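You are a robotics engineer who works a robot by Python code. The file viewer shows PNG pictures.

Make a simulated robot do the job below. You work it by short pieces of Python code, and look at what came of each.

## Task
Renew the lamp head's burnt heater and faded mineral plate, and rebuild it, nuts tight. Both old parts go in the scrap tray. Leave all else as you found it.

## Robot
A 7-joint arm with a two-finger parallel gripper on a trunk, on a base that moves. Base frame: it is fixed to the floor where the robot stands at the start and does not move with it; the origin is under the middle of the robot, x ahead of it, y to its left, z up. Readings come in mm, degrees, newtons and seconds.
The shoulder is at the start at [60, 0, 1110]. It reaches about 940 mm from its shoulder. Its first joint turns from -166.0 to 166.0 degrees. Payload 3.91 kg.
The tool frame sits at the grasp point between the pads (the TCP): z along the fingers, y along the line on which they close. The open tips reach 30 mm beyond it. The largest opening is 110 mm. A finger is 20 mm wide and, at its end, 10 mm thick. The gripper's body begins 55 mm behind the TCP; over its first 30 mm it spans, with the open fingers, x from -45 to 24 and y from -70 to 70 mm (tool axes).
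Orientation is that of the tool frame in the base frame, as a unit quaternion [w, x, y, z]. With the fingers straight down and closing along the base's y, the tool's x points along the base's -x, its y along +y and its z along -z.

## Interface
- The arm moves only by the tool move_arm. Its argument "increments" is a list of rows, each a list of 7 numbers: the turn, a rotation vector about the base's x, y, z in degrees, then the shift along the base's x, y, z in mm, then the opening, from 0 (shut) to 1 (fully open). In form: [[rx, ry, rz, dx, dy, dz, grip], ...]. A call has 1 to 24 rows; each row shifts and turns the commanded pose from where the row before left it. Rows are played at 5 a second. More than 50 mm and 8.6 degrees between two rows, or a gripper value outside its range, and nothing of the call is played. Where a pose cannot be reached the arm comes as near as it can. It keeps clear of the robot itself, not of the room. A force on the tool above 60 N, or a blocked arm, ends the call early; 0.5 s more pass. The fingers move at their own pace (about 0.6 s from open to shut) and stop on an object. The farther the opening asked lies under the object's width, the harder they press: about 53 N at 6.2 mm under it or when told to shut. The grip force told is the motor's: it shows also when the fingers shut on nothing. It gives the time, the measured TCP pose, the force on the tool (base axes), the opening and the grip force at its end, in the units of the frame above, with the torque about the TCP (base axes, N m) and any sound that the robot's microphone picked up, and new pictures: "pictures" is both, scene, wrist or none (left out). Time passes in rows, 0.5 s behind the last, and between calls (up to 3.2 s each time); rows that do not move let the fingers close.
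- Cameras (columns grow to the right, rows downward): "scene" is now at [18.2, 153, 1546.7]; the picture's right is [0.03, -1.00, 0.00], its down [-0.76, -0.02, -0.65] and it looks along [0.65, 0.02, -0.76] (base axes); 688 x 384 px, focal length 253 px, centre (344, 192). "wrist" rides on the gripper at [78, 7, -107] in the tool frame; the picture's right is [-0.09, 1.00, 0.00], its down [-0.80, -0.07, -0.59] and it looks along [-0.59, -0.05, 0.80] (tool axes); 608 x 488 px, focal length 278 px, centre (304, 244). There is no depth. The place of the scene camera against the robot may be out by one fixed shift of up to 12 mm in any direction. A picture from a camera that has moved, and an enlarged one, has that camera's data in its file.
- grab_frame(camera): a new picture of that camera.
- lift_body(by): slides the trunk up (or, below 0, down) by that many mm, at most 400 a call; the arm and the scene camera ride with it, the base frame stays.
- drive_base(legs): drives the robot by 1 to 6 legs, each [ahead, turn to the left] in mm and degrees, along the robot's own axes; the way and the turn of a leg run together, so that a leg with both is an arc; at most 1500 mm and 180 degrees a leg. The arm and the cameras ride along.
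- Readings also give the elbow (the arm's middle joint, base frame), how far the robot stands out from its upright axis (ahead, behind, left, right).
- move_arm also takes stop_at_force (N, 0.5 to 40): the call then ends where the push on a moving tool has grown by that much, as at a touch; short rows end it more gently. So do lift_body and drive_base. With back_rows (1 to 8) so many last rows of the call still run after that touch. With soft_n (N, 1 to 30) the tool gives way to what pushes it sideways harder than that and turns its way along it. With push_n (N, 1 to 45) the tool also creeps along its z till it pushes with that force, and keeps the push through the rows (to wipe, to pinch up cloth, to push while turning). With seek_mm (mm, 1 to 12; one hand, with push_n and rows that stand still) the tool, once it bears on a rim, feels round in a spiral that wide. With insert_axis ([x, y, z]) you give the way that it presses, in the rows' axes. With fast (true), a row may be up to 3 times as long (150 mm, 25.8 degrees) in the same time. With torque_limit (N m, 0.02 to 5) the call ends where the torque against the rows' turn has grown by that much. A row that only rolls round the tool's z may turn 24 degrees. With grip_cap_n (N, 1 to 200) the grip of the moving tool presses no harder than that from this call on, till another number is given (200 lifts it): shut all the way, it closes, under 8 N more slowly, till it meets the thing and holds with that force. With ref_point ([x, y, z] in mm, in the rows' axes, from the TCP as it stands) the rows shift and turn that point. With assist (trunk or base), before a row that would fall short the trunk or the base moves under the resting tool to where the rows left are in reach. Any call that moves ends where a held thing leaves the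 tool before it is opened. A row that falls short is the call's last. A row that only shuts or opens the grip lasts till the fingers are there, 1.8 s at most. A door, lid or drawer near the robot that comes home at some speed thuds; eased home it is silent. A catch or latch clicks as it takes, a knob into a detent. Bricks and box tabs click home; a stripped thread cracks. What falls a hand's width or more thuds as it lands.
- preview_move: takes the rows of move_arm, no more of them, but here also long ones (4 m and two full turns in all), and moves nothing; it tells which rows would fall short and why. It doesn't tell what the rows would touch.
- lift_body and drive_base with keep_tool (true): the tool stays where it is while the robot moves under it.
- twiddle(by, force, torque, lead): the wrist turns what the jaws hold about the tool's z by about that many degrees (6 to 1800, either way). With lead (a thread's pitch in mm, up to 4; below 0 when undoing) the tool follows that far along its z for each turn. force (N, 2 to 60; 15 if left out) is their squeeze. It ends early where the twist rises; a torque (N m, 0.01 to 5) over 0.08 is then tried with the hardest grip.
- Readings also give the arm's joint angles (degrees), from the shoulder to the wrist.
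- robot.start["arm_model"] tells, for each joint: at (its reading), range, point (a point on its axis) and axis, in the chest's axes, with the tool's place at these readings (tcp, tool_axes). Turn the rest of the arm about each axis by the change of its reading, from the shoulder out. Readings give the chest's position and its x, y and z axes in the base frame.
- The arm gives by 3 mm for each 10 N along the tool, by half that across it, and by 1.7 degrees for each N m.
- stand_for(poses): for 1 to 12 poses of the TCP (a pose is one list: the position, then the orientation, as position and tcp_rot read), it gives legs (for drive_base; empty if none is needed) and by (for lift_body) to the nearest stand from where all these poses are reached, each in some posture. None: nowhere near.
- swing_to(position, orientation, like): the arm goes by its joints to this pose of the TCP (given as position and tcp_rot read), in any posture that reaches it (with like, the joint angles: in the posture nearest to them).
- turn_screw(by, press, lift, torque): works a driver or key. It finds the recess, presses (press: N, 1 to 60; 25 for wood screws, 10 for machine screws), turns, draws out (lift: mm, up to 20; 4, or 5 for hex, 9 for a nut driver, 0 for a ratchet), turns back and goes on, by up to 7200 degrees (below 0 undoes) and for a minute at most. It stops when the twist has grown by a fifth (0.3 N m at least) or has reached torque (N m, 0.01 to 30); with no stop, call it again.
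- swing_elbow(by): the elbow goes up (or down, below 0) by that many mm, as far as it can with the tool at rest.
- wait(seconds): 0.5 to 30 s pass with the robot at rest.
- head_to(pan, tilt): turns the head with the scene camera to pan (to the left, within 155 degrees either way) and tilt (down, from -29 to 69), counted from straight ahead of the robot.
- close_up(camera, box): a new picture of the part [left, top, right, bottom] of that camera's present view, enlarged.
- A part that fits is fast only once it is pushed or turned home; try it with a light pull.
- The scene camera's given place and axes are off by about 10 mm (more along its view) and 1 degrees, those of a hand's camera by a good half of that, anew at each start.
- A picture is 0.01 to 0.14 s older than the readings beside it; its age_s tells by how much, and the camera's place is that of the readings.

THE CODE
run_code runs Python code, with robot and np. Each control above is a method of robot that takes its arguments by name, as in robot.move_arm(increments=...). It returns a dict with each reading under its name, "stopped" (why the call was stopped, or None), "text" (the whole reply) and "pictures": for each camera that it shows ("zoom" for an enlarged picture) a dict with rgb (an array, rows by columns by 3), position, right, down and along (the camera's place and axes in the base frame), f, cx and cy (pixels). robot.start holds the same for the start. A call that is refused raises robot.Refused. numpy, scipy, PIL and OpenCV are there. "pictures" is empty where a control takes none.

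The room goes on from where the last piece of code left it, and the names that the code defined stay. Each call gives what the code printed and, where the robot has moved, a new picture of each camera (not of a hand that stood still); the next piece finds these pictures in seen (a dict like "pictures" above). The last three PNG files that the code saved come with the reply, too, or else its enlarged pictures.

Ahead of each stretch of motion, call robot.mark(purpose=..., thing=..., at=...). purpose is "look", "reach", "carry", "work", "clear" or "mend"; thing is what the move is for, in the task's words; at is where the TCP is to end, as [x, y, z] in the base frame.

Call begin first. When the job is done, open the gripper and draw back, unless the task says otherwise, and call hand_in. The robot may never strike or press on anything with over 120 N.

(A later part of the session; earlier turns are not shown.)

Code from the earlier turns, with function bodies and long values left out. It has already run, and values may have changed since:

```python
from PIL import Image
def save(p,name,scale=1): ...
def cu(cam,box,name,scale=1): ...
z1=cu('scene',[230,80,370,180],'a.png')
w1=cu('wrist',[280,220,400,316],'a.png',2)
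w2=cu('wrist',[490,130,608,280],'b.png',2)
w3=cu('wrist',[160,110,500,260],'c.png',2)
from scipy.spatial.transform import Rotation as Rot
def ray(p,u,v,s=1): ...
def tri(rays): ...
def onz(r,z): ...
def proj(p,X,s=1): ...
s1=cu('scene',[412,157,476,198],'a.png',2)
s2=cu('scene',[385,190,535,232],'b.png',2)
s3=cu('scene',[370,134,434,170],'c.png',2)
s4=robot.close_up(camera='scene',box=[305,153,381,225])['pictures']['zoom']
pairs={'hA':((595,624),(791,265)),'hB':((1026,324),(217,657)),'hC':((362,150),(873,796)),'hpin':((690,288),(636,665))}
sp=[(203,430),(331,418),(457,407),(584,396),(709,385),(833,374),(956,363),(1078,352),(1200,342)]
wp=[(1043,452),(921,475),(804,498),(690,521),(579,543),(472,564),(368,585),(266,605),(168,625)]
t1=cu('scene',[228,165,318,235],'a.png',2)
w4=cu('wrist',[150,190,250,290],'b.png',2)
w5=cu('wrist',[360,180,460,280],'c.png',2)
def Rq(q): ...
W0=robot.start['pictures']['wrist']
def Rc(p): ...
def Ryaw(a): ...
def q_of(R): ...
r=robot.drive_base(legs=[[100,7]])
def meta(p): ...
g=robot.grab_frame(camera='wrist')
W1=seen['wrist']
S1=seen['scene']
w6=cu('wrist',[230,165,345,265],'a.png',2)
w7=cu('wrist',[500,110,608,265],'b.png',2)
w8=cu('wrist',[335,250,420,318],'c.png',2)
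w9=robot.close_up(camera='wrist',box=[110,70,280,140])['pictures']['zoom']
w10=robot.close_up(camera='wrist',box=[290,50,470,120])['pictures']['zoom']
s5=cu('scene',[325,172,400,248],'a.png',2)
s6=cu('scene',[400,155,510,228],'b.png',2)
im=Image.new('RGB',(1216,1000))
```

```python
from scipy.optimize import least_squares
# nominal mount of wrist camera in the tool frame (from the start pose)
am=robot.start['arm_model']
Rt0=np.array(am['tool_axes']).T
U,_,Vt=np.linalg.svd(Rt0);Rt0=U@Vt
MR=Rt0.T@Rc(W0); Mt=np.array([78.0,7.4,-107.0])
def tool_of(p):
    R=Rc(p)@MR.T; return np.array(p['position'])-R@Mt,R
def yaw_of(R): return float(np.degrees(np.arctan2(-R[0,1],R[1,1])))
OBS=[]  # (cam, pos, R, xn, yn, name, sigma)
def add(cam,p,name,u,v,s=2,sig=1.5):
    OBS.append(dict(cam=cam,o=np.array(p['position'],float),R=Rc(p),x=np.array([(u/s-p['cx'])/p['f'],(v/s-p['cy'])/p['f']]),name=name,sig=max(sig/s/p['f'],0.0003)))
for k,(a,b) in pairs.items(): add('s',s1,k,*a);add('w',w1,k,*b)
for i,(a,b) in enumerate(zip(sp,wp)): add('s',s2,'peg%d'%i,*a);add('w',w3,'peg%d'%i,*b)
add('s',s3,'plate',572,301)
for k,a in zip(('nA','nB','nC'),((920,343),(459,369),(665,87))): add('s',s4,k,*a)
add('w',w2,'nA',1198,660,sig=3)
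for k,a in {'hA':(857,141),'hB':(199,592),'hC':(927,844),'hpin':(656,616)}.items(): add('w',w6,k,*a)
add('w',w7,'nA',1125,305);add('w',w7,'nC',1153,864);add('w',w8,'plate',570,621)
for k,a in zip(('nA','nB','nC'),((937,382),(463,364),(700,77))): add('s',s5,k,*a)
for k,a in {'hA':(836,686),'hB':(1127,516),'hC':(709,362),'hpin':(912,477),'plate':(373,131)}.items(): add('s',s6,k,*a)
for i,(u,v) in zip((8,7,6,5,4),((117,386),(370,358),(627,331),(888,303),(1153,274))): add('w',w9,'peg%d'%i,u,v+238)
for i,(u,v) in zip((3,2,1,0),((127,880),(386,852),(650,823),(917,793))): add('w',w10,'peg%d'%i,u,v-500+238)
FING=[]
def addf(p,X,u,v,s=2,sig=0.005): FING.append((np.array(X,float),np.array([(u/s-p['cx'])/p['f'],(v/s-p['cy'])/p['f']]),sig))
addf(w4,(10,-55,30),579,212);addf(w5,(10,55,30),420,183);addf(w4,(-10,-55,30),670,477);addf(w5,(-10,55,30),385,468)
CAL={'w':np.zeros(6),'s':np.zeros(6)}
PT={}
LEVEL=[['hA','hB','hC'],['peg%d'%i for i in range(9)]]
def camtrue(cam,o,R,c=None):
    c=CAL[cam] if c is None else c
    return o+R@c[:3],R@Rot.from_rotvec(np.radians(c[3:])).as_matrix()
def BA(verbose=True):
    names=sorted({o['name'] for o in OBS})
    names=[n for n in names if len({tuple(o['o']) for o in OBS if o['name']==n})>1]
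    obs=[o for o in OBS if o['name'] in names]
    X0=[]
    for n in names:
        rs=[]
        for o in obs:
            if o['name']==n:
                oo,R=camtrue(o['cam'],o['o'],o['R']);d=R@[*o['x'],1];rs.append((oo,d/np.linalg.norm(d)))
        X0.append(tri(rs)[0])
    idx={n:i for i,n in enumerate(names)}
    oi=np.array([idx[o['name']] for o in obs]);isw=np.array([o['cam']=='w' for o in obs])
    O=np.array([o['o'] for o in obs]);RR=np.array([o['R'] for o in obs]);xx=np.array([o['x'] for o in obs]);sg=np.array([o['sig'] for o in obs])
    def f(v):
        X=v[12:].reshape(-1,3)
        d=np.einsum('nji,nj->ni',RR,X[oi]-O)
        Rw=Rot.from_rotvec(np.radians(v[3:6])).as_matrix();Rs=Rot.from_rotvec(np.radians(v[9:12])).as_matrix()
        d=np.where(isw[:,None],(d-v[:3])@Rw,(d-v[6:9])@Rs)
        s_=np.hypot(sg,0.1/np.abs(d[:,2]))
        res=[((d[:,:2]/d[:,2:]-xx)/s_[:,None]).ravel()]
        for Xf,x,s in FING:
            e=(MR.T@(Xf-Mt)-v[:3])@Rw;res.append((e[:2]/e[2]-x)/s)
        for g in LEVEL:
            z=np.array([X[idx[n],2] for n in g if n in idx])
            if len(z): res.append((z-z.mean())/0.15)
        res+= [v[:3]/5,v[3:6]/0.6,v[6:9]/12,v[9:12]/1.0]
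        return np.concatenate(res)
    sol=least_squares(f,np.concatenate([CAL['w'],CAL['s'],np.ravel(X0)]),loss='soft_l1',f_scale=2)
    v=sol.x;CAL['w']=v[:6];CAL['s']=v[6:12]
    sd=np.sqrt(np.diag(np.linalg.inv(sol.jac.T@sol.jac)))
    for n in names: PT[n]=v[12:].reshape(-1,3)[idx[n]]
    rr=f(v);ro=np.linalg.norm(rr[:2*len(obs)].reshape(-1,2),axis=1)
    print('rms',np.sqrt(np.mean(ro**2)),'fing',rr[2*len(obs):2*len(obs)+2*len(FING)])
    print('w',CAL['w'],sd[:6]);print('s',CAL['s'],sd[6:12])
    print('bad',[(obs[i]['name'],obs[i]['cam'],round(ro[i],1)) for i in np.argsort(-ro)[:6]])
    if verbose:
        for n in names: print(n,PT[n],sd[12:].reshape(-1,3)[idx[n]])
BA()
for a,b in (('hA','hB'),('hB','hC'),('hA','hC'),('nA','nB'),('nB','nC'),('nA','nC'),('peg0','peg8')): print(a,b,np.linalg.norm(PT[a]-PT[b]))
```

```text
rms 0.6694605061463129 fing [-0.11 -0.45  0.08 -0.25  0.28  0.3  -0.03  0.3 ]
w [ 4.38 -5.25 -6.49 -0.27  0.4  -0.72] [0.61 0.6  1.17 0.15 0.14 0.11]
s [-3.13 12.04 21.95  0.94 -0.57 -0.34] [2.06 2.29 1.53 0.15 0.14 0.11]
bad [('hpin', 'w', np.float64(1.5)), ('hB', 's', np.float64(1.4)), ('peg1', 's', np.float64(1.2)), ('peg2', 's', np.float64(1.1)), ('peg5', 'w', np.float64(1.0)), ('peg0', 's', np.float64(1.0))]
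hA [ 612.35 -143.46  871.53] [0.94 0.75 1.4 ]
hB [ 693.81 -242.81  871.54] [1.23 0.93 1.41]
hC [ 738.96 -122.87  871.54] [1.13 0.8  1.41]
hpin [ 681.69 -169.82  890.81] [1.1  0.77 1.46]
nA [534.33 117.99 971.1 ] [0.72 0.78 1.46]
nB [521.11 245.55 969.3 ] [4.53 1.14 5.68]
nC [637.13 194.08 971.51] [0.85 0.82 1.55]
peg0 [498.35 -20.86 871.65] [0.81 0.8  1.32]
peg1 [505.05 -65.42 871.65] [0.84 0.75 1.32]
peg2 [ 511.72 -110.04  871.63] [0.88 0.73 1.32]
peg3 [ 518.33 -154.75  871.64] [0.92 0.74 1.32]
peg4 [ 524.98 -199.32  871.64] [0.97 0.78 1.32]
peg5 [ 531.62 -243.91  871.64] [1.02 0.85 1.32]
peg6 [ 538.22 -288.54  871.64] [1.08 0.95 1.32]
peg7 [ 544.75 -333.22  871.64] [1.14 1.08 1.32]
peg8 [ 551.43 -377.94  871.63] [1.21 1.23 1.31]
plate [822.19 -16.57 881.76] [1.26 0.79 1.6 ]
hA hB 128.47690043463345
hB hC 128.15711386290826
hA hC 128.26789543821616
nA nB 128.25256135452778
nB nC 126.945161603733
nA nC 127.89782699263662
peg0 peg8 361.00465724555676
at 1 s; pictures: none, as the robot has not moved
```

```python
def cal(p,cam):
    o,R=camtrue(cam,np.array(p['position'],float),Rc(p))
    q=dict(p);q.update(position=o,right=R[:,0],down=R[:,1],along=R[:,2]);return q
def bz(p,cam,u,v,z,s=2): return onz(ray(cal(p,cam),u,v,s),z)
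print('nut corners',[np.linalg.norm(bz(w7,'w',u,v,971.1)-PT['nA']) for u,v in ((1026,352),(1037,312),(1075,266),(1130,233),(1180,222),(1040,376),(1080,386),(1130,372))])
print('knob',tri([ray(cal(s4,'s'),681,259,2),ray(cal(s5,'s'),699,264,2)]))
ctr=(PT['nA']+PT['nB']+PT['nC'])/3;print(ctr)
print('card BR',tri([ray(cal(w7,'w'),259,851,2),ray(cal(s5,'s'),963,155,2)]))
print('card TR',tri([ray(cal(z1,'s'),584,9),ray(cal(S1,'s'),392.5,96.5)]),'TL',tri([ray(cal(z1,'s'),95,41),ray(cal(S1,'s'),262,97.5)]))
print('tray top FR',tri([ray(cal(t1,'s'),1008,578,2),ray(cal(s5,'s'),228,660,2)]),'BR',tri([ray(cal(t1,'s'),1006,119,2),ray(cal(s5,'s'),273,180,2)]))
print([bz(t1,'s',u,v,885) for u,v in ((1008,578),(1006,119),(425,167),(335,640))])
print('ring outer/inner', [np.linalg.norm((bz(s5,'s',u,v,z)-ctr)[:2]) for z in (905,910,915) for u,v in ((693,551),(693,520))])
print('mat corners',[bz(W1,'w',u,v,866,1) for u,v in ((461,57),(89,99))],bz(s6,'s',120,29,866))

def plan(p0,y0,g0,wps,vmax=42,wmax=8.0,acc=16,rad=35):
    # wps: list of (pos,yaw,grip); smooth rounded path -> rows
    pts=[np.r_[p0,y0,g0]]+[np.r_[np.array(p,float),y,g] for p,y,g in wps]
    k=vmax/wmax
    def dist(a,b): return max(np.linalg.norm((a-b)[:3]),abs(a[3]-b[3])*k,1e-6)
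    dense=[pts[0]]
    for i in range(1,len(pts)):
        a,b=pts[i-1],pts[i]
        if i<len(pts)-1:
            c=pts[i+1];r1=min(rad,dist(a,b)*0.5);r2=min(rad,dist(b,c)*0.5)
            s=b+(a-b)*r1/dist(a,b);e=b+(c-b)*r2/dist(b,c)
            st=dense[-1]
            for t in np.linspace(0,1,20)[1:]: dense.append(st+(s-st)*t)
            for t in np.linspace(0,1,20)[1:]: dense.append((1-t)**2*s+2*t*(1-t)*b+t*t*e)
        else:
            st=dense[-1]
            for t in np.linspace(0,1,20)[1:]: dense.append(st+(b-st)*t)
    D=np.array(dense);S=np.r_[0,np.cumsum([dist(D[i],D[i+1]) for i in range(len(D)-1)])];L=S[-1]
    n=1
    while True:
        v=np.array([min(vmax,acc*(i+0.6),acc*(n-i-0.4)) for i in range(n)])
        if v.sum()>=L: break
        n+=1
    s=np.r_[0,np.cumsum(v/v.sum()*L)]
    Q=np.stack([np.interp(s,S,D[:,j]) for j in range(5)],1)
    return [[0,0,float(Q[i+1,3]-Q[i,3]),*map(float,(Q[i+1]-Q[i])[:3]),float(np.clip(Q[i+1,4],0,1))] for i in range(n)]
ST={'grip':1.0}
def upd(r=None):
    p=r['pictures'].get('wrist') if r else None
    if p is None: p=robot.grab_frame(camera='wrist')['pictures']['wrist']
    ST['p'],ST['R']=tool_of(p);ST['yaw']=yaw_of(ST['R']);ST['W']=p
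    if r: ST['r']=r
    return ST['p']
def tilt():
    return np.degrees(Rot.from_matrix(Ryaw(ST['yaw'])@ST['R'].T).as_rotvec())
def show(r,tag=''):
    print(tag,'p',ST['p'],'yaw %.2f'%ST['yaw'],'tilt',tilt()[:2],'read',r['position'],'F',r['force'],'T',r['ft_torque'],'w',r['gripper_width'],'gf',r['grasp_force'],'stop',r['stopped'],'t',r['clock'])
    ex=[l for l in r['text'].split('\n') if l.split(':')[0] not in ('clock','position','tcp_rot','force','ft_torque','gripper_width','grasp_force','joint angles','elbow','trunk travel left (down, up)','robot x, y, heading','stands out','chest position','chest axes','head pan, tilt')]
    if ex: print('   ',ex)
def go(wps,level=False,tag='',vmax=42,acc=16,rad=35,tail=0,**kw):
    rows=plan(ST['p'],ST['yaw'],ST['grip'],[(p,y,g/110) for p,y,g in wps],vmax=vmax,acc=acc,rad=rad)
    if level:
        t=tilt()
        for q in rows: q[0]+=float(t[0]/len(rows));q[1]+=float(t[1]/len(rows))
    rows+=[[0,0,0,0,0,0,rows[-1][6]]]*tail
    assert len(rows)<=24,len(rows)
    r=robot.move_arm(increments=rows,pictures='wrist',**kw)
    ST['grip']=rows[-1][6];upd(r);show(r,tag);return r
upd();print(ST['p'],ST['yaw'],tilt())
```

```text
nut corners [np.float64(12.928475363971172), np.float64(12.681047947388462), np.float64(12.579261834351387), np.float64(12.345386189531888), np.float64(12.457510709490917), np.float64(12.817871522192286), np.float64(12.888561859335061), np.float64(12.898371971597555)]
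knob (array([569.84, 186.27, 965.49]), [0.13, 0.13])
[564.19 185.88 970.64]
card BR (array([722.28, 104.88, 860.23]), [0.18, 0.18])
card TR (array([ 846.65,  134.57, 1132.34]), [3.35, 3.35]) TL (array([ 814.77,  552.12, 1111.8 ]), [1.84, 1.84])
tray top FR (array([462.74, 303.74, 895.45]), [0.15, 0.15]) BR (array([652.59, 334.75, 882.84]), [0.25, 0.25])
[array([470.07, 306.35, 885.  ]), array([650.48, 334.4 , 885.  ]), array([621.91, 516.52, 885.  ]), array([441.96, 488.96, 885.  ])]
ring outer/inner [np.float64(51.03223651977443), np.float64(40.3843653890226), np.float64(54.331985308924786), np.float64(43.76711871727798), np.float64(57.63417007323944), np.float64(47.15336907933857)]
mat corners [array([464.04,   9.56, 866.  ]), array([ 526.56, -416.59,  866.  ])] [880.55  68.99 866.  ]
[ 540.73 -164.51 1125.23] 7.059880379407114 [ 0.08 -0.05  0.  ]
at 1 s; pictures: none, as the robot has not moved
```

```python
robot.mark(purpose='reach',thing='nut (near right)',at=[534,118,992])
r=go([([534.3,118,1045],7,48)],level=True)
Wa=ST['W']
def zoomat(X,half,name,cam='wrist',scale=2,base=None):
    p=base if base is not None else (ST['W'] if cam=='wrist' else robot.grab_frame(camera='scene')['pictures']['scene'])
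    u,v=proj(cal(p,cam[0]),X);H,Wd=p['rgb'].shape[:2];hv=half*H/Wd
    u=np.clip(u,half,Wd-half);v=np.clip(v,hv,H-hv)
    q=robot.close_up(camera=cam,box=[float(u-half),float(v-hv),float(u+half),float(v+hv)])['pictures']['zoom']
    if name: save(q,name,scale)
    return q
a1=zoomat(PT['nA'],55,'a.png')
a2=zoomat((ctr+PT['nB'])/2,120,'b.png')
print(proj(cal(a1,'w'),PT['nA'],2),[proj(cal(a2,'w'),PT[k],2) for k in ('nA','nB','nC')])
```

```text
p [ 534.    117.08 1044.79] yaw 6.87 tilt [ 0.11 -0.23] read [533.2, 118.3, 1045.9] F [0.1, -0.2, -1.1] T [0.01, 0.01, 0.01] w 48.1 gf 0.1 stop None t 4.3
    ["joints allow a turn about the tool's z of: [230.0, -190.0]"]
[608.1 487.5] [array([-56.46, 410.27]), array([867.62, 356.47]), array([336.73, 940.32])]
at 4 s; pictures: scene, wrist, a.png, b.png
```

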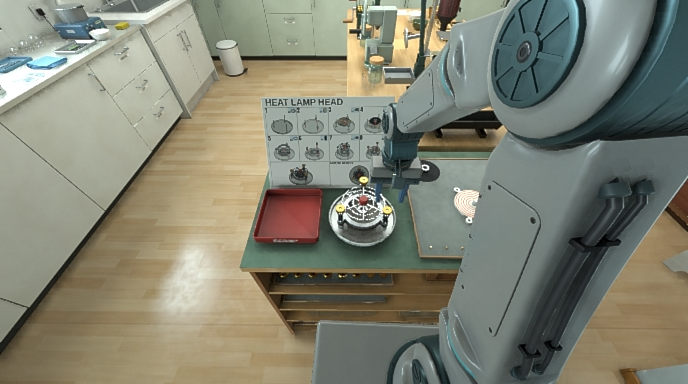

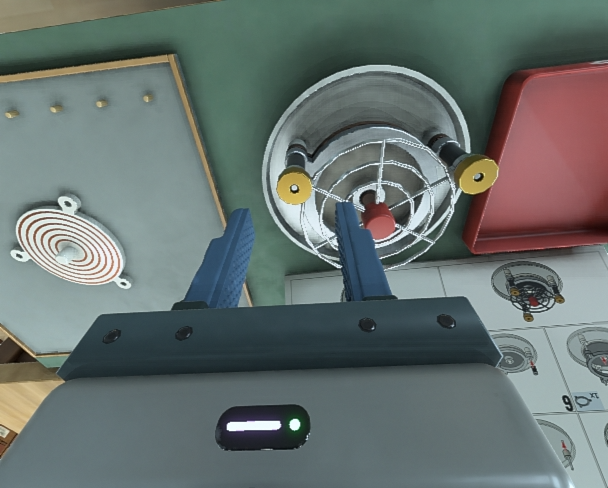

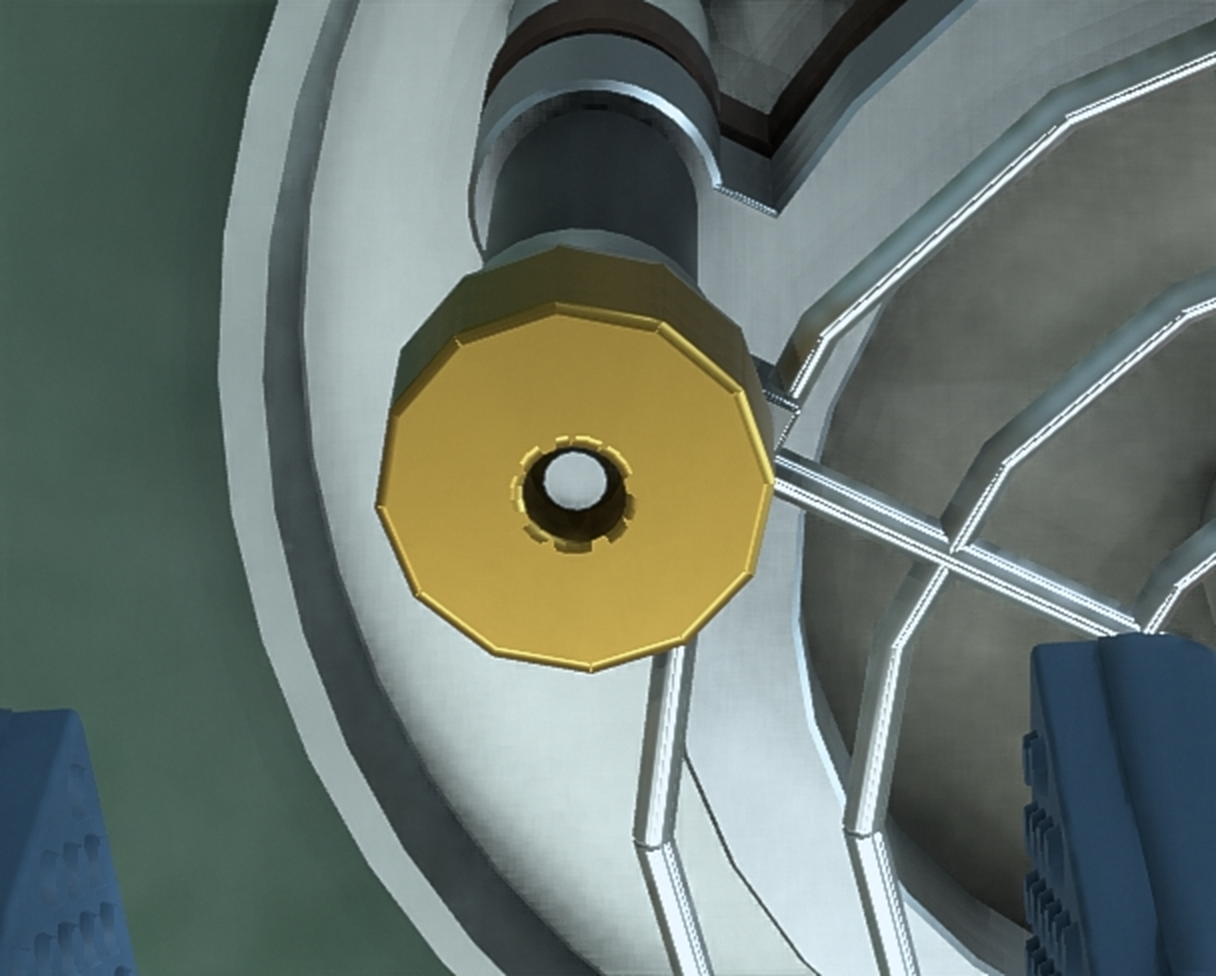

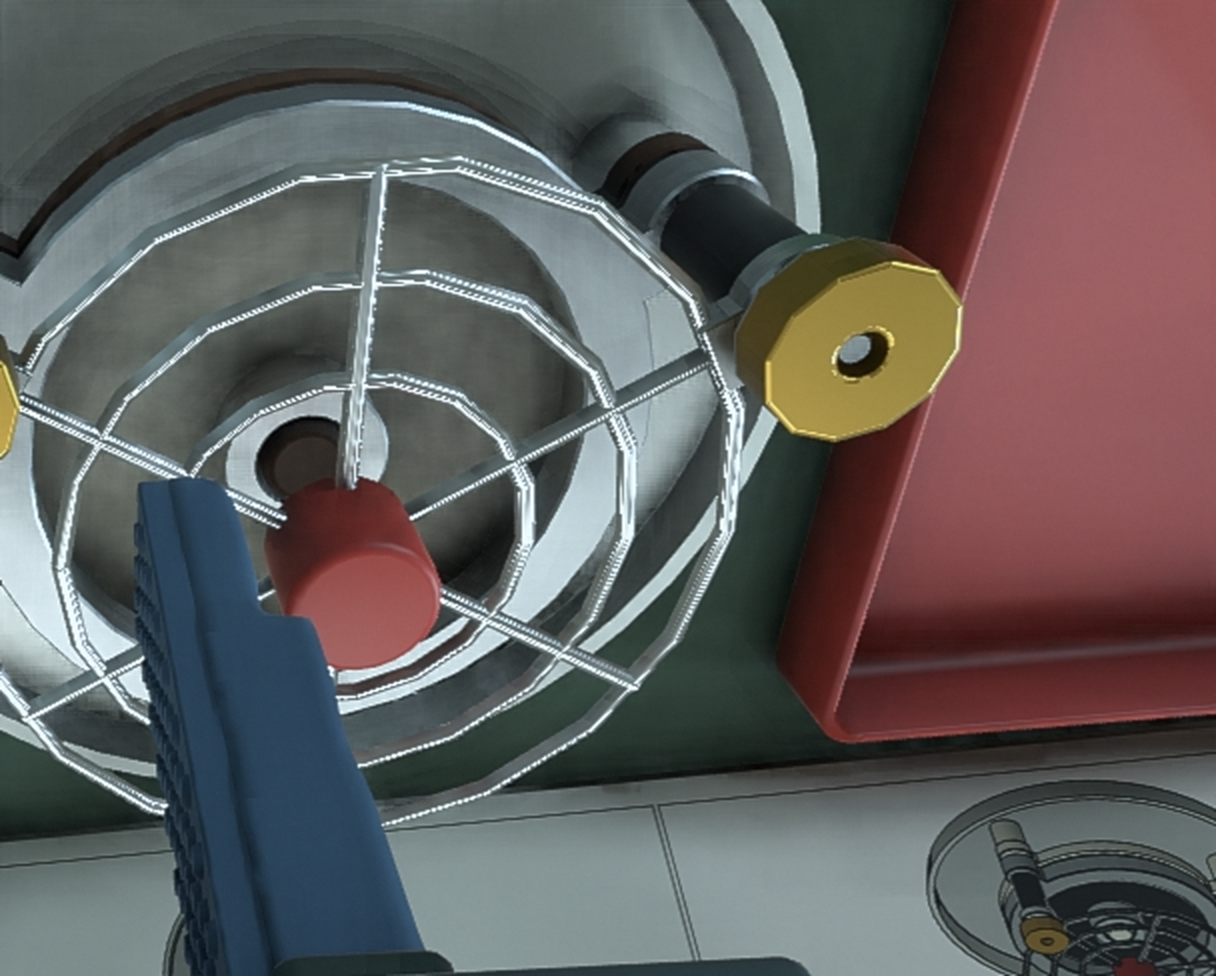

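```python
a3=cu('wrist',[0,180,140,292],'a.png',2)
a4=cu('wrist',[0,40,200,130],'b.png',2)
a5=cu('wrist',[215,190,375,300],'c.png',2)
```

```text
at 4 s; pictures: a.png, b.png, c.png
```

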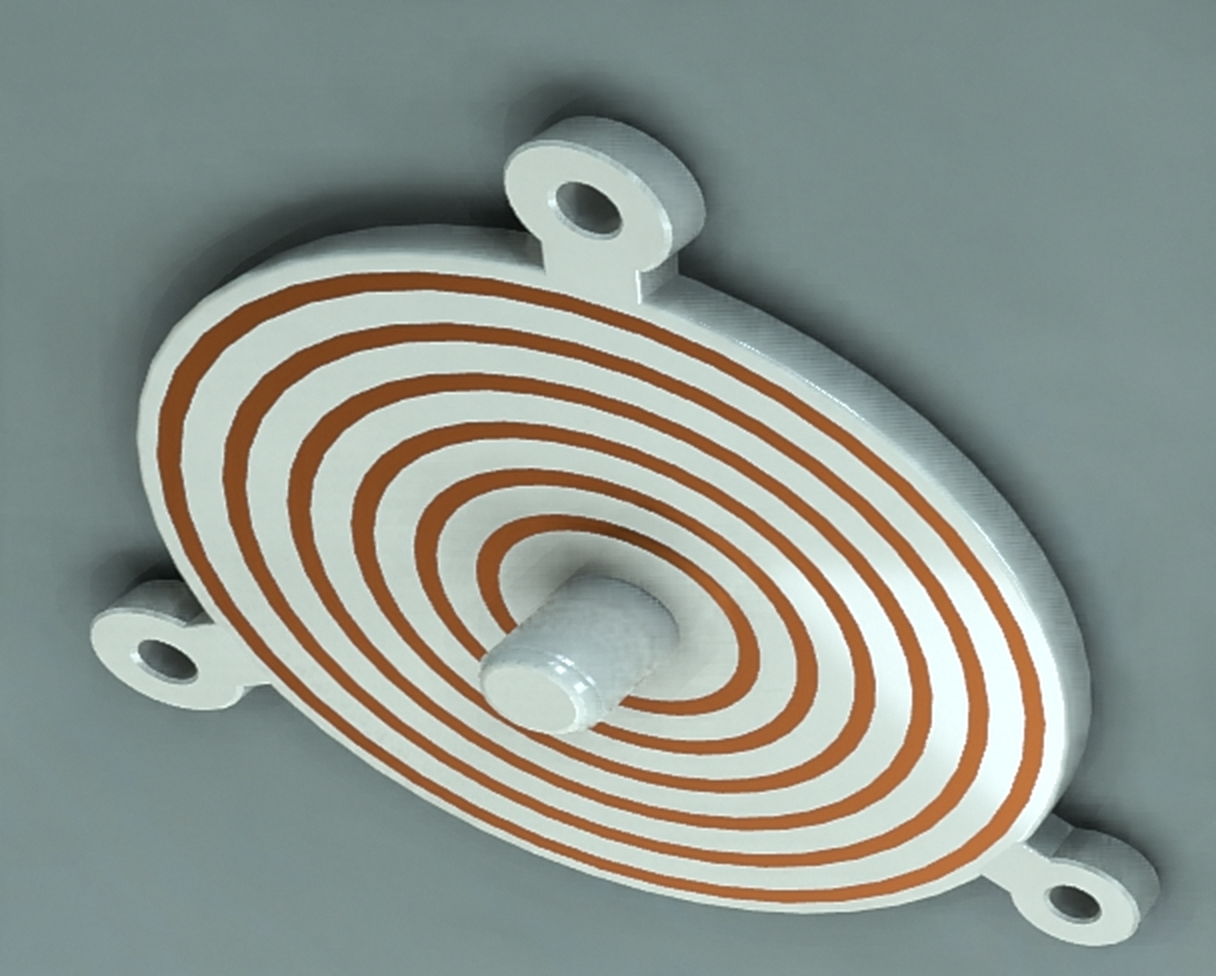

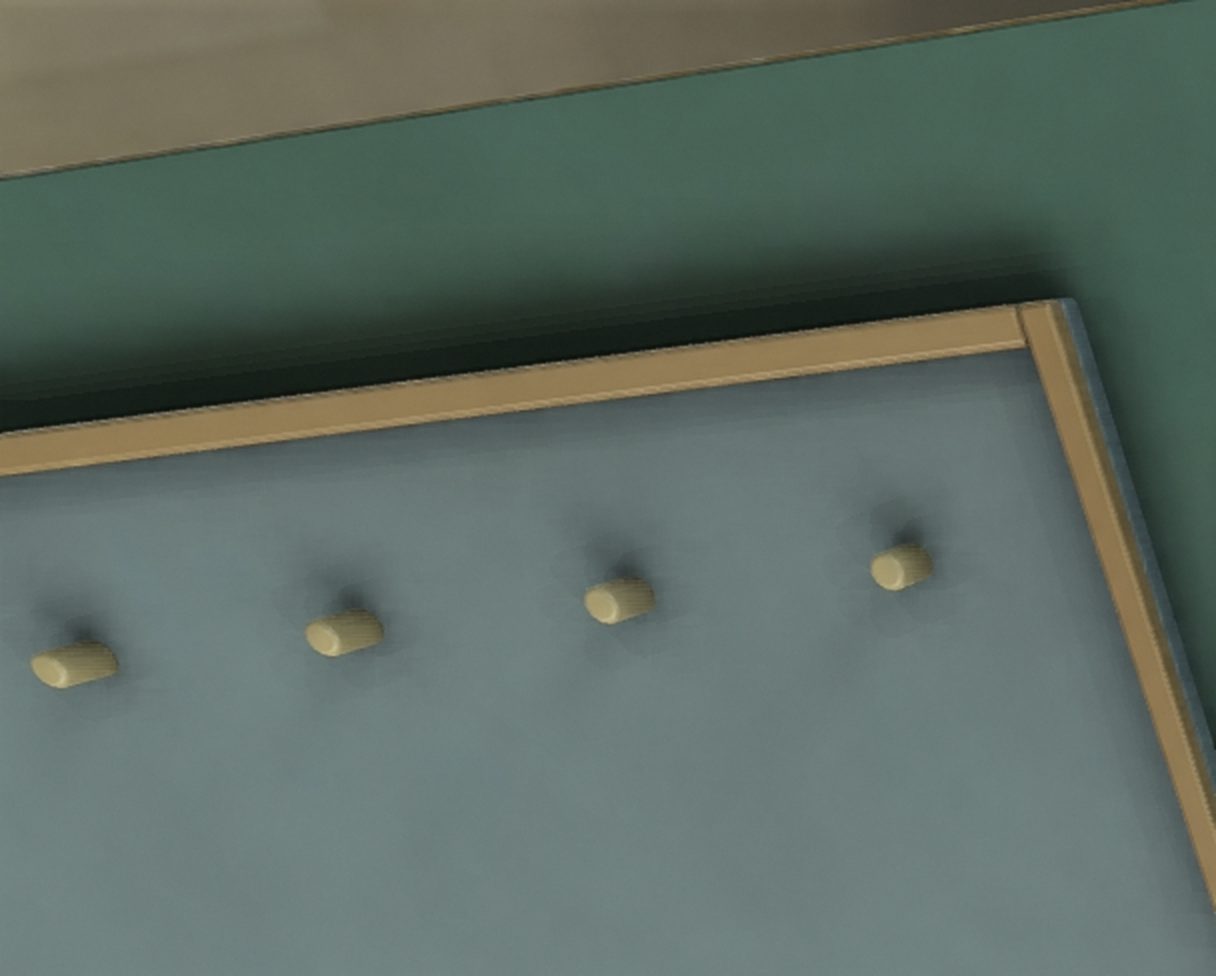

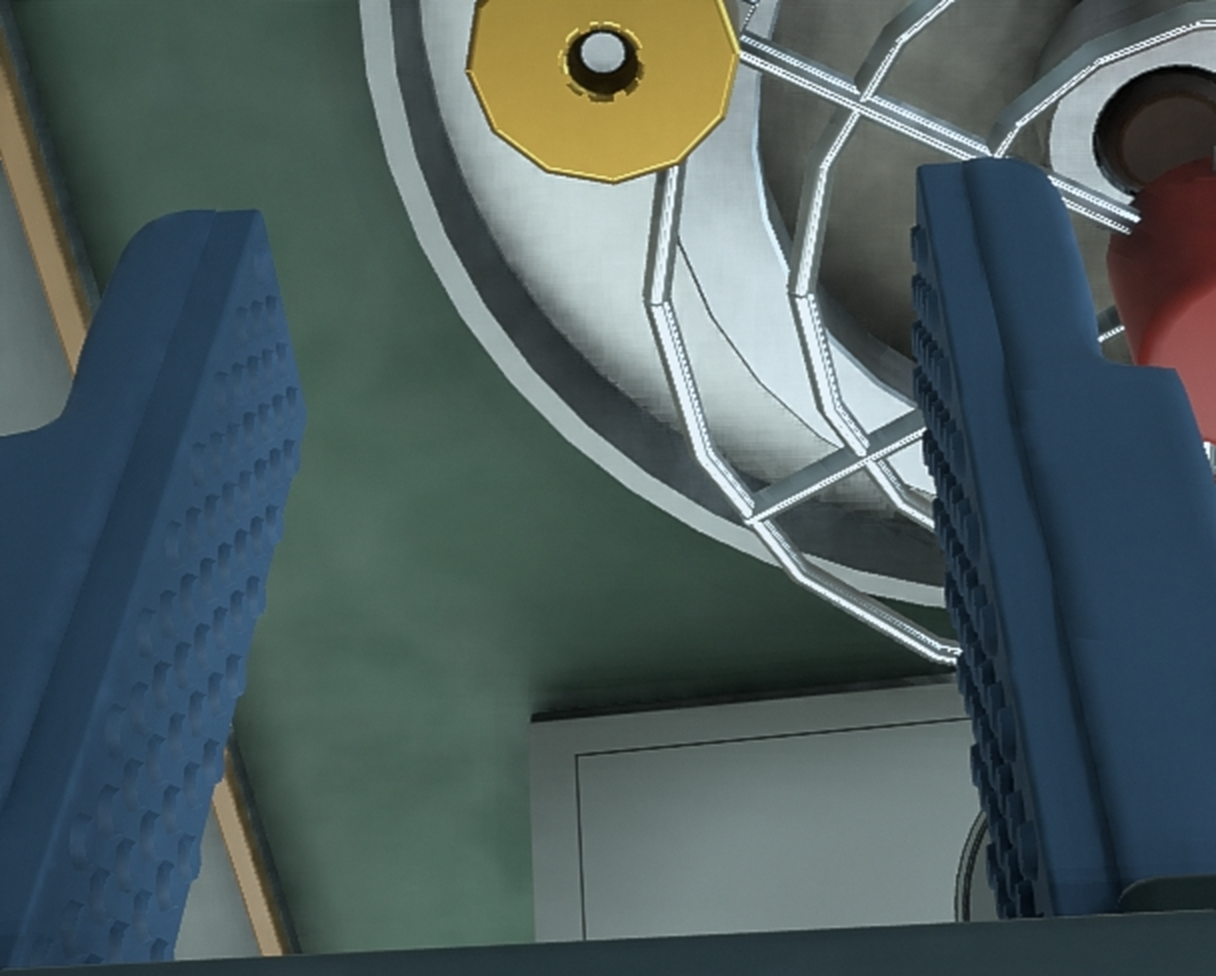

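```python
add('w',a1,'nA',574,493);add('w',a2,'nB',863,353)
for k,a in {'hA':(587,209),'hB':(166,660),'hC':(1074,904),'hpin':(528,700)}.items(): add('w',a3,k,*a)
for i,a in zip((3,2,1,0),((47,669),(321,637),(600,604),(885,571))): add('w',a4,'peg%d'%i,*a)
add('w',a5,'cardBR',531,720);add('w',w7,'cardBR',259,851);add('s',s5,'cardBR',963,155);add('s',s4,'cardBR',933,168)
addf(a5,(10,-24,30),261,209);addf(a5,(10,24,30),917,164);addf(a5,(-10,-24,30),308,415)
LEVEL.append(['nA','nB','nC'])
BA()
for a,b in (('hA','hB'),('hB','hC'),('hA','hC'),('nA','nB'),('nB','nC'),('nA','nC'),('peg0','peg8')): print(a,b,np.linalg.norm(PT[a]-PT[b]))
def flats(p,pts,z):
    X=np.array([bz(p,'w',u,v,z) for u,v in pts]);
    A=np.c_[2*X[:,:2],np.ones(len(X))];c=np.linalg.lstsq(A,(X[:,:2]**2).sum(1),rcond=None)[0]
    d=X[:,:2]-c[:2];an=np.arctan2(d[:,1],d[:,0]);a=np.degrees(np.angle(np.exp(12j*an).mean()))/12
    print('centre',c[:2],'r',np.linalg.norm(d,axis=1).mean(),'corner angle',a);return c[:2],a
flats(a1,[(557,303),(660,322),(741,389),(774,484),(753,577),(686,645),(591,672),(494,655),(415,596),(376,508),(390,412),(456,339)],PT['nA'][2]-0.4)
c=bz(a1,'w',557,303,PT['nA'][2]-0.4)
for h in (8,10,12,14): print(h,proj(cal(a1,'w'),np.r_[c[:2],PT['nA'][2]-h],2))
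```

```text
rms 0.895789986915497 fing [-0.12 -0.22 -0.83  0.07  0.26  0.34 -0.88  0.41  0.43 -0.24 -1.18  0.08  0.45  0.7 ]
w [ 4.8  -6.05 -7.58 -0.52  0.38 -0.72] [0.37 0.44 1.07 0.1  0.04 0.04]
s [ 1.83 13.59 22.34  1.14 -0.8  -0.38] [1.31 1.45 1.27 0.1  0.09 0.05]
bad [('peg5', 'w', np.float64(1.9)), ('peg2', 'w', np.float64(1.9)), ('peg7', 'w', np.float64(1.9)), ('peg4', 'w', np.float64(1.8)), ('peg1', 'w', np.float64(1.7)), ('peg6', 'w', np.float64(1.7))]
cardBR [721.45 103.97 863.63] [0.85 0.43 1.13]
hA [ 611.98 -143.28  874.34] [0.72 0.4  1.05]
hB [ 693.3  -242.17  874.36] [0.8  0.44 1.07]
hC [ 738.46 -122.78  874.43] [0.8  0.42 1.06]
hpin [ 680.89 -169.51  893.9 ] [0.77 0.43 1.08]
nA [533.44 116.21 973.91] [0.6  0.35 0.98]
nB [518.71 242.61 973.91] [0.63 0.44 1.  ]
nC [636.18 192.54 974.01] [0.68 0.49 0.99]
peg0 [498.29 -21.78 875.25] [0.68 0.41 0.99]
peg1 [504.89 -65.98 875.25] [0.7  0.41 0.99]
peg2 [ 511.5  -110.23  875.23] [0.71 0.42 1.  ]
peg3 [ 518.05 -154.6   875.24] [0.73 0.43 1.  ]
peg4 [ 524.64 -198.74  875.21] [0.76 0.44 1.  ]
peg5 [ 531.25 -242.99  875.21] [0.78 0.44 1.  ]
peg6 [ 537.81 -287.28  875.21] [0.8  0.46 1.  ]
peg7 [ 544.3  -331.61  875.21] [0.82 0.48 1.  ]
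peg8 [ 550.94 -376.02  875.2 ] [0.85 0.51 1.  ]
plate [821.23 -16.73 885.04] [0.98 0.46 1.22]
hA hB 128.03091993346905
hB hC 127.64854716112485
hA hC 128.1243873866511
nA nB 127.2626905540451
nB nC 127.69715067597984
nA nC 127.98844516179612
peg0 peg8 358.127365251187
centre [533.73 116.28] r 12.83528588764301 corner angle 6.521728038350232
8 [561.3  256.25]
10 [562.38 244.43]
12 [563.45 232.8 ]
14 [564.5  221.36]
at 4 s; pictures: none, as the robot has not moved
```

```python
def BA2(kprior=(0.05,0.02),vs=(0.1,0.01),verbose=True,store=False,skip=()):
    names=sorted({o['name'] for o in OBS})
    names=[n for n in names if len({tuple(o['o']) for o in OBS if o['name']==n})>1]
    obs=[o for o in OBS if o['name'] in names]
    views=[]
    for o in obs:
        k=(o['cam'],)+tuple(o['o'])
        if k not in views: views.append(k)
    vi=np.array([views.index((o['cam'],)+tuple(o['o'])) for o in obs]);nv=len(views)
    X0=[]
    for n in names:
        rs=[]
        for o in obs:
            if o['name']==n:
                oo,R=camtrue(o['cam'],o['o'],o['R']);d=R@[*o['x'],1];rs.append((oo,d/np.linalg.norm(d)))
        X0.append(tri(rs)[0])
    idx={n:i for i,n in enumerate(names)}
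    oi=np.array([idx[o['name']] for o in obs]);isw=np.array([o['cam']=='w' for o in obs])
    O=np.array([o['o'] for o in obs]);RR=np.array([o['R'] for o in obs]);xx=np.array([o['x'] for o in obs]);sg=np.array([o['sig'] for o in obs])
    b=16+6*nv
    def f(v):
        X=v[b:].reshape(-1,3);V=v[16:b].reshape(-1,6)
        d=X[oi]-O-V[vi,:3];d=d-np.cross(np.radians(V[vi,3:]),d)
        d=np.einsum('nji,nj->ni',RR,d)
        Rw=Rot.from_rotvec(np.radians(v[3:6])).as_matrix();Rs=Rot.from_rotvec(np.radians(v[9:12])).as_matrix()
        d=np.where(isw[:,None],(d-v[:3])@Rw,(d-v[6:9])@Rs)
        s_=np.hypot(sg,0.07/np.abs(d[:,2]))
        x=d[:,:2]/d[:,2:];r2=(x**2).sum(1)
        x=x*np.where(isw,1+v[13]+v[12]*r2,1+v[15]+v[14]*r2)[:,None]
        res=[((x-xx)/s_[:,None]).ravel()]
        for Xf,x,s in FING:
            e=(MR.T@(Xf-Mt)-v[:3])@Rw;e=e[:2]/e[2];res.append((e*(1+v[13]+v[12]*e@e)-x)/s)
        for g in LEVEL:
            z=np.array([X[idx[n],2] for n in g if n in idx])
            if len(z): res.append((z-z.mean())/0.15)
        res+= [v[:3]/5,v[3:6]/0.6,v[6:9]/12,v[9:12]/1.0,v[12:16]/np.tile(kprior,2),(V[:,:3]/vs[0]).ravel(),(V[:,3:]/vs[1]).ravel()]
        return np.concatenate(res)
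    sol=least_squares(f,np.concatenate([CAL['w'],CAL['s'],np.zeros(4+6*nv),np.ravel(X0)]),x_scale='jac')
    v=sol.x;sd=np.sqrt(np.diag(np.linalg.inv(sol.jac.T@sol.jac)))
    rr=f(v);ro=np.linalg.norm(rr[:2*len(obs)].reshape(-1,2),axis=1)
    print('cost %.1f rms %.2f'%(sol.cost,np.sqrt(np.mean(ro**2))),'lens',np.round(v[12:16],4).tolist(),np.round(sd[12:16],4).tolist())
    print(' w',v[:6],sd[:6]);print(' s',v[6:12])
    print(' bad',[(obs[i]['name'],obs[i]['cam'],round(float(ro[i]),1)) for i in np.argsort(-ro)[:5]])
    Pn={n:v[b:].reshape(-1,3)[idx[n]] for n in names}
    if verbose:
        for k,V in zip(views,v[16:b].reshape(-1,6)): print('  view',k[0],np.array(k[1:]),V)
    print(' ',{n:np.round(Pn[n],2).tolist() for n in names if not n.startswith('peg') or n in('peg0','peg8')},np.linalg.norm(Pn['peg0']-Pn['peg8']))
    if store:
        CAL['w']=v[:6];CAL['s']=v[6:12];PT.update(Pn)
    return v
_=BA2((1e-5,1e-5),(0.05,0.005),False)
_=BA2((0.05,0.02),(0.05,0.005),False)
_=BA2((1e-5,1e-5),(1,0.1))
```

```text
cost 34.5 rms 0.81 lens [0.0, 0.0, -0.0, 0.0] [0.0, 0.0, 0.0, 0.0]
 w [ 4.84 -5.91 -7.34 -0.47  0.35 -0.7 ] [0.34 0.42 1.   0.09 0.04 0.04]
 s [ 1.51 13.08 22.37  1.09 -0.77 -0.37]
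 bad [('peg5', 'w', 1.7), ('peg2', 'w', 1.7), ('peg7', 'w', 1.6), ('peg4', 'w', 1.5), ('peg1', 'w', 1.5)]
  {'cardBR': [721.66, 103.82, 863.03], 'hA': [611.94, -143.47, 874.02], 'hB': [693.21, -242.42, 874.02], 'hC': [738.38, -122.99, 874.08], 'hpin': [680.82, -169.7, 893.59], 'nA': [533.64, 116.19, 973.5], 'nB': [518.95, 242.72, 973.49], 'nC': [636.41, 192.43, 973.58], 'peg0': [498.29, -21.9, 874.99], 'peg8': [550.76, -376.26, 874.94], 'plate': [821.43, -17.0, 884.38]} 358.2270300740526
cost 33.3 rms 0.80 lens [0.0002, 0.0037, 0.0003, 0.012] [0.0013, 0.0063, 0.0041, 0.0085]
 w [ 4.66 -6.13 -7.92 -0.55  0.4  -0.73] [0.46 0.55 1.41 0.15 0.1  0.06]
 s [ 0.93 14.83 14.15  1.21 -0.72 -0.38]
 bad [('peg5', 'w', 1.6), ('peg2', 'w', 1.6), ('peg7', 'w', 1.6), ('peg4', 'w', 1.5), ('peg1', 'w', 1.4)]
  {'cardBR': [722.37, 103.98, 862.57], 'hA': [612.74, -143.33, 873.46], 'hB': [694.17, -242.15, 873.43], 'hC': [739.3, -122.73, 873.5], 'hpin': [681.65, -169.5, 893.06], 'nA': [533.83, 116.17, 973.26], 'nB': [519.02, 242.73, 973.28], 'nC': [636.62, 192.4, 973.36], 'peg0': [498.84, -21.9, 874.53], 'peg8': [551.62, -376.06, 874.48], 'plate': [822.22, -16.71, 883.85]} 358.0773213057736
cost 15.7 rms 0.48 lens [-0.0, -0.0, 0.0, 0.0] [0.0, 0.0, 0.0, 0.0]
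 w [ 4.99 -5.17 -6.11 -0.23  0.21 -0.56] [0.51 0.56 1.07 0.16 0.14 0.16]
 s [-0.48 10.16 22.01  0.86 -0.63 -0.23]
 bad [('hC', 'w', 1.2), ('hpin', 's', 1.0), ('nA', 'w', 0.9), ('peg1', 'w', 0.9), ('peg2', 'w', 0.9)]
  view s [  18.2  153.  1546.7] [ 0.2  -0.13  0.06  0.02  0.01 -0.  ]
  view w [ 339.  -215.8 1232.1] [ 0.48  0.1   0.24 -0.01  0.04  0.06]
  view w [ 462.5 -166.6 1232.3] [-0.73 -0.59 -0.09  0.01 -0.05 -0.03]
  view s [  99.7  160.1 1546.6] [-0.17  0.11 -0.22 -0.01 -0.02  0.01]
  view w [ 456.1  115.3 1152.1] [ 0.22  0.5   0.01  0.   -0.01 -0.03]
  {'cardBR': [722.99, 103.13, 860.19], 'hA': [611.79, -144.43, 872.13], 'hB': [692.65, -243.72, 872.11], 'hC': [738.24, -124.23, 872.08], 'hpin': [680.67, -170.87, 891.66], 'nA': [534.88, 116.36, 971.59], 'nB': [520.6, 243.53, 971.59], 'nC': [638.06, 192.27, 971.6], 'peg0': [498.35, -22.19, 873.5], 'peg8': [549.52, -377.39, 873.51], 'plate': [822.76, -18.43, 881.2]} 358.86953053040185
at 4 s; pictures: none, as the robot has not moved
```

```python
_=BA2((1e-5,1e-5),(0.4,0.04),False,store=True)
print(PT['nA'],bz(a1,'w',574,493,PT['nA'][2]))
nA=bz(a1,'w',574,493,PT['nA'][2])
r=go([([nA[0],nA[1],995.5],-8.5,38)],level=True,vmax=20,acc=8)
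a1=zoomat(PT['nA'],60,'a.png')
a2=zoomat(PT['nB'],60,'b.png')
print(proj(cal(a1,'w'),PT['nA'],2),proj(cal(a2,'w'),PT['nB'],2))
```

```text
cost 18.6 rms 0.54 lens [-0.0, -0.0, -0.0, 0.0] [0.0, 0.0, 0.0, 0.0]
 w [ 4.98 -5.26 -6.19 -0.26  0.22 -0.62] [0.39 0.49 1.07 0.13 0.08 0.09]
 s [ 0.   10.47 22.54  0.87 -0.65 -0.3 ]
 bad [('hC', 'w', 1.3), ('hpin', 's', 1.0), ('peg2', 'w', 1.0), ('hC', 'w', 0.9), ('peg5', 'w', 0.9)]
  {'cardBR': [722.6, 103.11, 860.45], 'hA': [611.8, -144.35, 872.47], 'hB': [692.77, -243.52, 872.44], 'hC': [738.16, -124.06, 872.41], 'hpin': [680.67, -170.71, 891.99], 'nA': [534.6, 116.14, 971.74], 'nB': [520.14, 243.15, 971.74], 'nC': [637.6, 192.06, 971.73], 'peg0': [498.29, -22.34, 873.81], 'peg8': [549.89, -377.32, 873.82], 'plate': [822.32, -18.24, 881.56]} 358.71463356215185
[534.6  116.14 971.74] [534.52 115.91 971.74]
 p [533.67 115.94 994.91] yaw -8.22 tilt [0.05 0.07] read [534.4, 117.2, 994.0] F [0.0, 0.2, 0.1] T [-0.02, 0.02, -0.01] w 38.6 gf 0.1 stop None t 5.6
    ["joints allow a turn about the tool's z of: [210.0, -260.0]"]
[608.04 488.08] [608.08 487.52]
at 6 s; pictures: scene, wrist, a.png, b.png
```

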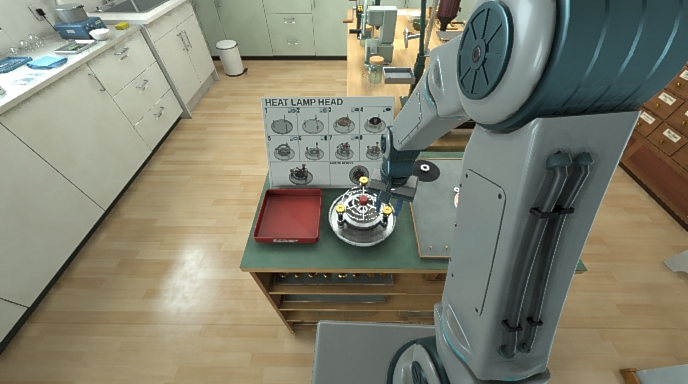

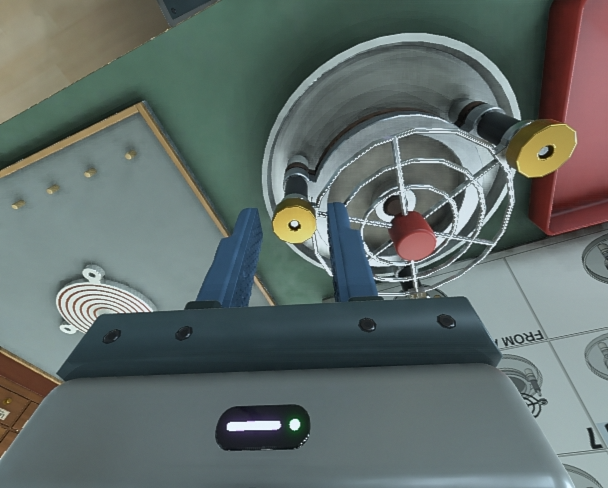

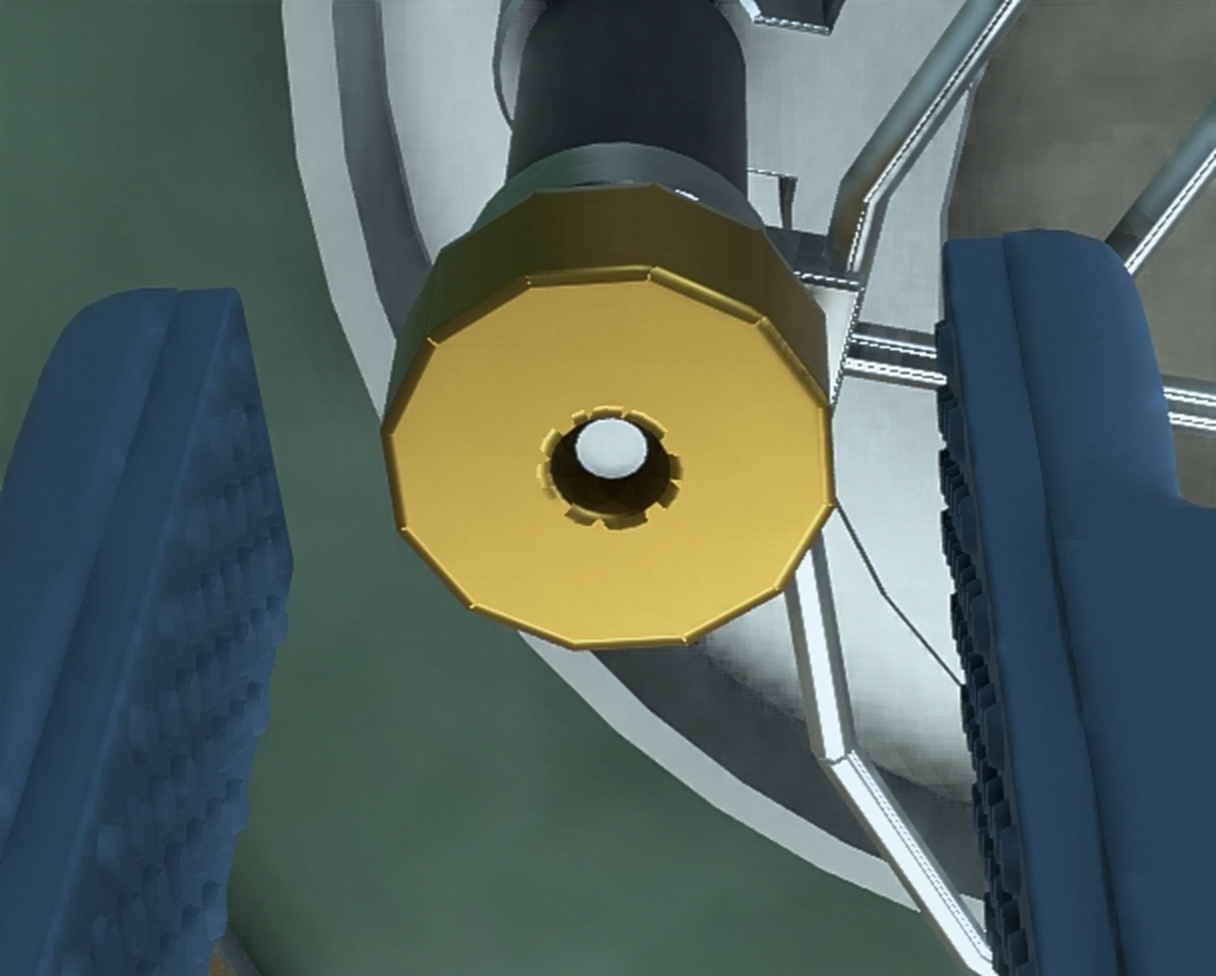

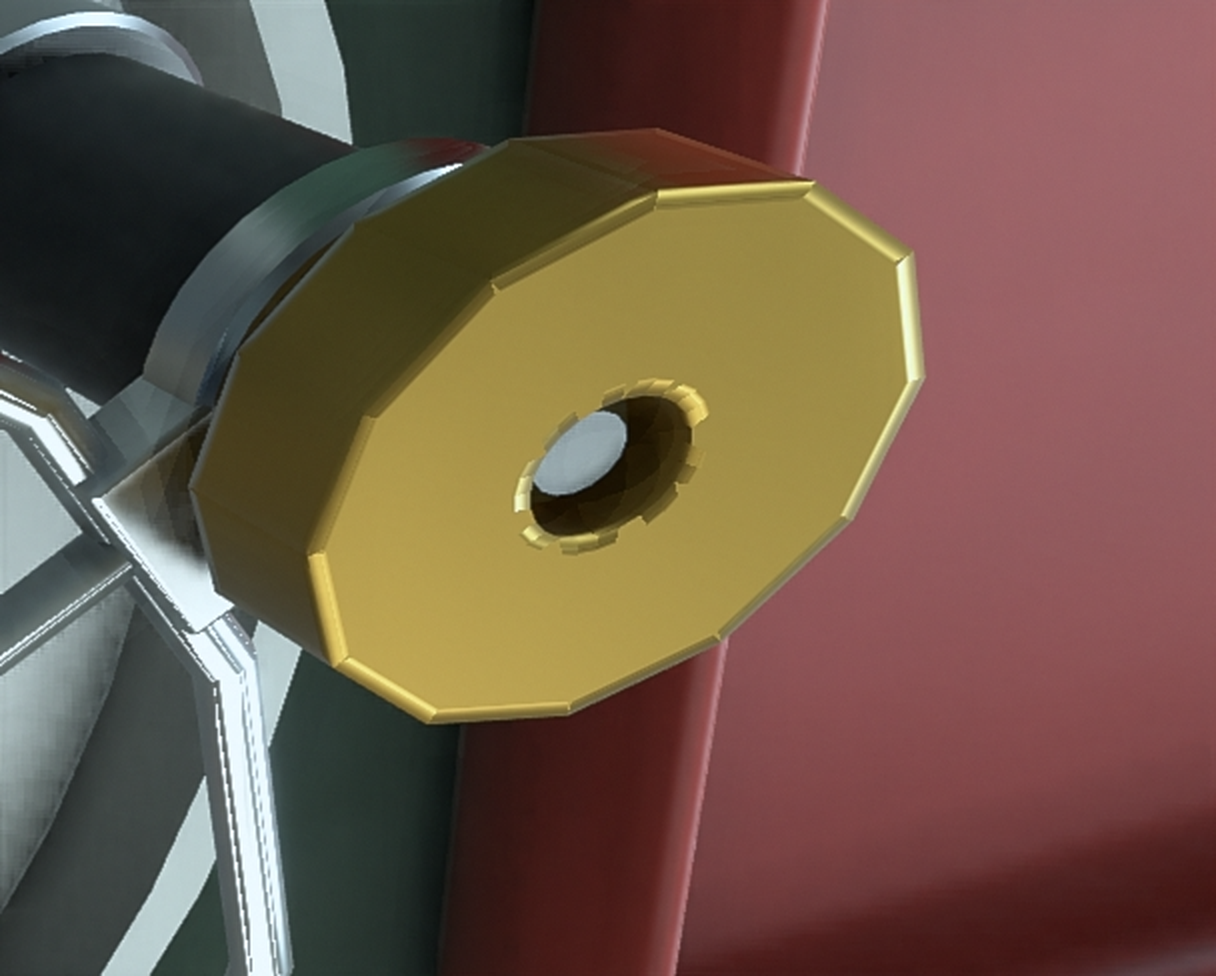

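```python
print(meta(ST['W']));print(meta(a1));print(meta(seen['wrist']));print(meta(Wa));print(meta(a3))
print(tool_of(seen['wrist'])[0],yaw_of(tool_of(seen['wrist'])[1]))
add('w',a1,'nA',610,467);add('w',a2,'nB',611,465)
addf(a1,(10,-19.2,30),237,287);addf(a1,(10,19.2,30),944,241);addf(a1,(-10,-19.2,30),294,566)
v=BA2((1e-5,1e-5),(0.4,0.04),True,store=True)
cs=[(528,275),(651,265),(764,314),(832,405),(835,505),(781,592),(686,645),(574,648),(468,608),(396,530),(381,432),(426,338)]
for z in (969,971,973): flats(a1,cs,z)
```

```text
{'position': [457.4, 134.5, 1101.8], 'right': [0.23, 0.9732, -0.0001], 'down': [0.7814, -0.1846, 0.5961], 'along': [0.5801, -0.1371, -0.8029], 'f': 278.3, 'cx': 304.0, 'cy': 244.0, 'age_s': 0.12}
{'position': [457.4, 134.5, 1101.8], 'right': [0.23, 0.9732, -0.0001], 'down': [0.7814, -0.1846, 0.5961], 'along': [0.5801, -0.1371, -0.8029], 'f': 1410.3, 'cx': 354.2, 'cy': 327.3, 'age_s': 0.12}
{'position': [457.4, 134.5, 1101.8], 'right': [0.23, 0.9732, -0.0001], 'down': [0.7814, -0.1846, 0.5961], 'along': [0.5801, -0.1371, -0.8029], 'f': 278.3, 'cx': 304.0, 'cy': 244.0, 'age_s': 0.12}
{'position': [456.1, 115.3, 1152.1], 'right': [-0.0312, 0.9995, -0.0013], 'down': [0.8057, 0.0259, 0.5917], 'along': [0.5915, 0.0174, -0.8061], 'f': 278.3, 'cx': 304.0, 'cy': 244.0, 'age_s': 0.103}
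{'position': [456.1, 115.3, 1152.1], 'right': [-0.0312, 0.9995, -0.0013], 'down': [0.8057, 0.0259, 0.5917], 'along': [0.5915, 0.0174, -0.8061], 'f': 1208.8, 'cx': 1320.2, 'cy': 278.7, 'age_s': 0.103}
[533.67 115.94 994.91] -8.216926621513643
cost 21.5 rms 0.54 lens [0.0, -0.0, -0.0, 0.0] [0.0, 0.0, 0.0, 0.0]
 w [ 5.02 -5.22 -5.89 -0.22  0.24 -0.69] [0.34 0.45 0.99 0.13 0.08 0.09]
 s [-0.   10.67 22.42  0.83 -0.68 -0.36]
 bad [('hC', 'w', 1.3), ('hpin', 's', 1.0), ('peg2', 'w', 1.0), ('nA', 'w', 0.9), ('peg5', 'w', 0.9)]
  view s [  18.2  153.  1546.7] [ 0.09 -0.08  0.04  0.   -0.   -0.01]
  view w [ 339.  -215.8 1232.1] [ 0.28  0.09  0.05 -0.   -0.    0.03]
  view w [ 462.5 -166.6 1232.3] [-0.39 -0.35 -0.05 -0.01  0.   -0.02]
  view s [  99.7  160.1 1546.6] [-0.09  0.07 -0.06 -0.    0.    0.01]
  view w [ 456.1  115.3 1152.1] [-0.29  0.36 -0.27  0.01  0.01 -0.01]
  view w [ 457.4  134.5 1101.8] [ 0.4  -0.1   0.3  -0.   -0.01  0.  ]
  {'cardBR': [722.41, 103.45, 859.6], 'hA': [611.84, -144.29, 871.79], 'hB': [692.97, -243.43, 871.76], 'hC': [738.2, -123.82, 871.72], 'hpin': [680.79, -170.57, 891.31], 'nA': [534.36, 116.35, 971.03], 'nB': [519.8, 243.43, 971.02], 'nC': [637.32, 192.39, 971.01], 'peg0': [498.11, -22.31, 873.22], 'peg8': [550.18, -377.52, 873.23], 'plate': [822.32, -17.85, 880.74]} 359.00242730496973
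centre [534.96 116.19] r 13.111775977829444 corner angle 6.452414853229775
centre [533.71 116.56] r 12.91667868786025 corner angle 6.452414853229538
centre [532.46 116.93] r 12.72158139789107 corner angle 6.452414853229314
at 6 s; pictures: none, as the robot has not moved
```

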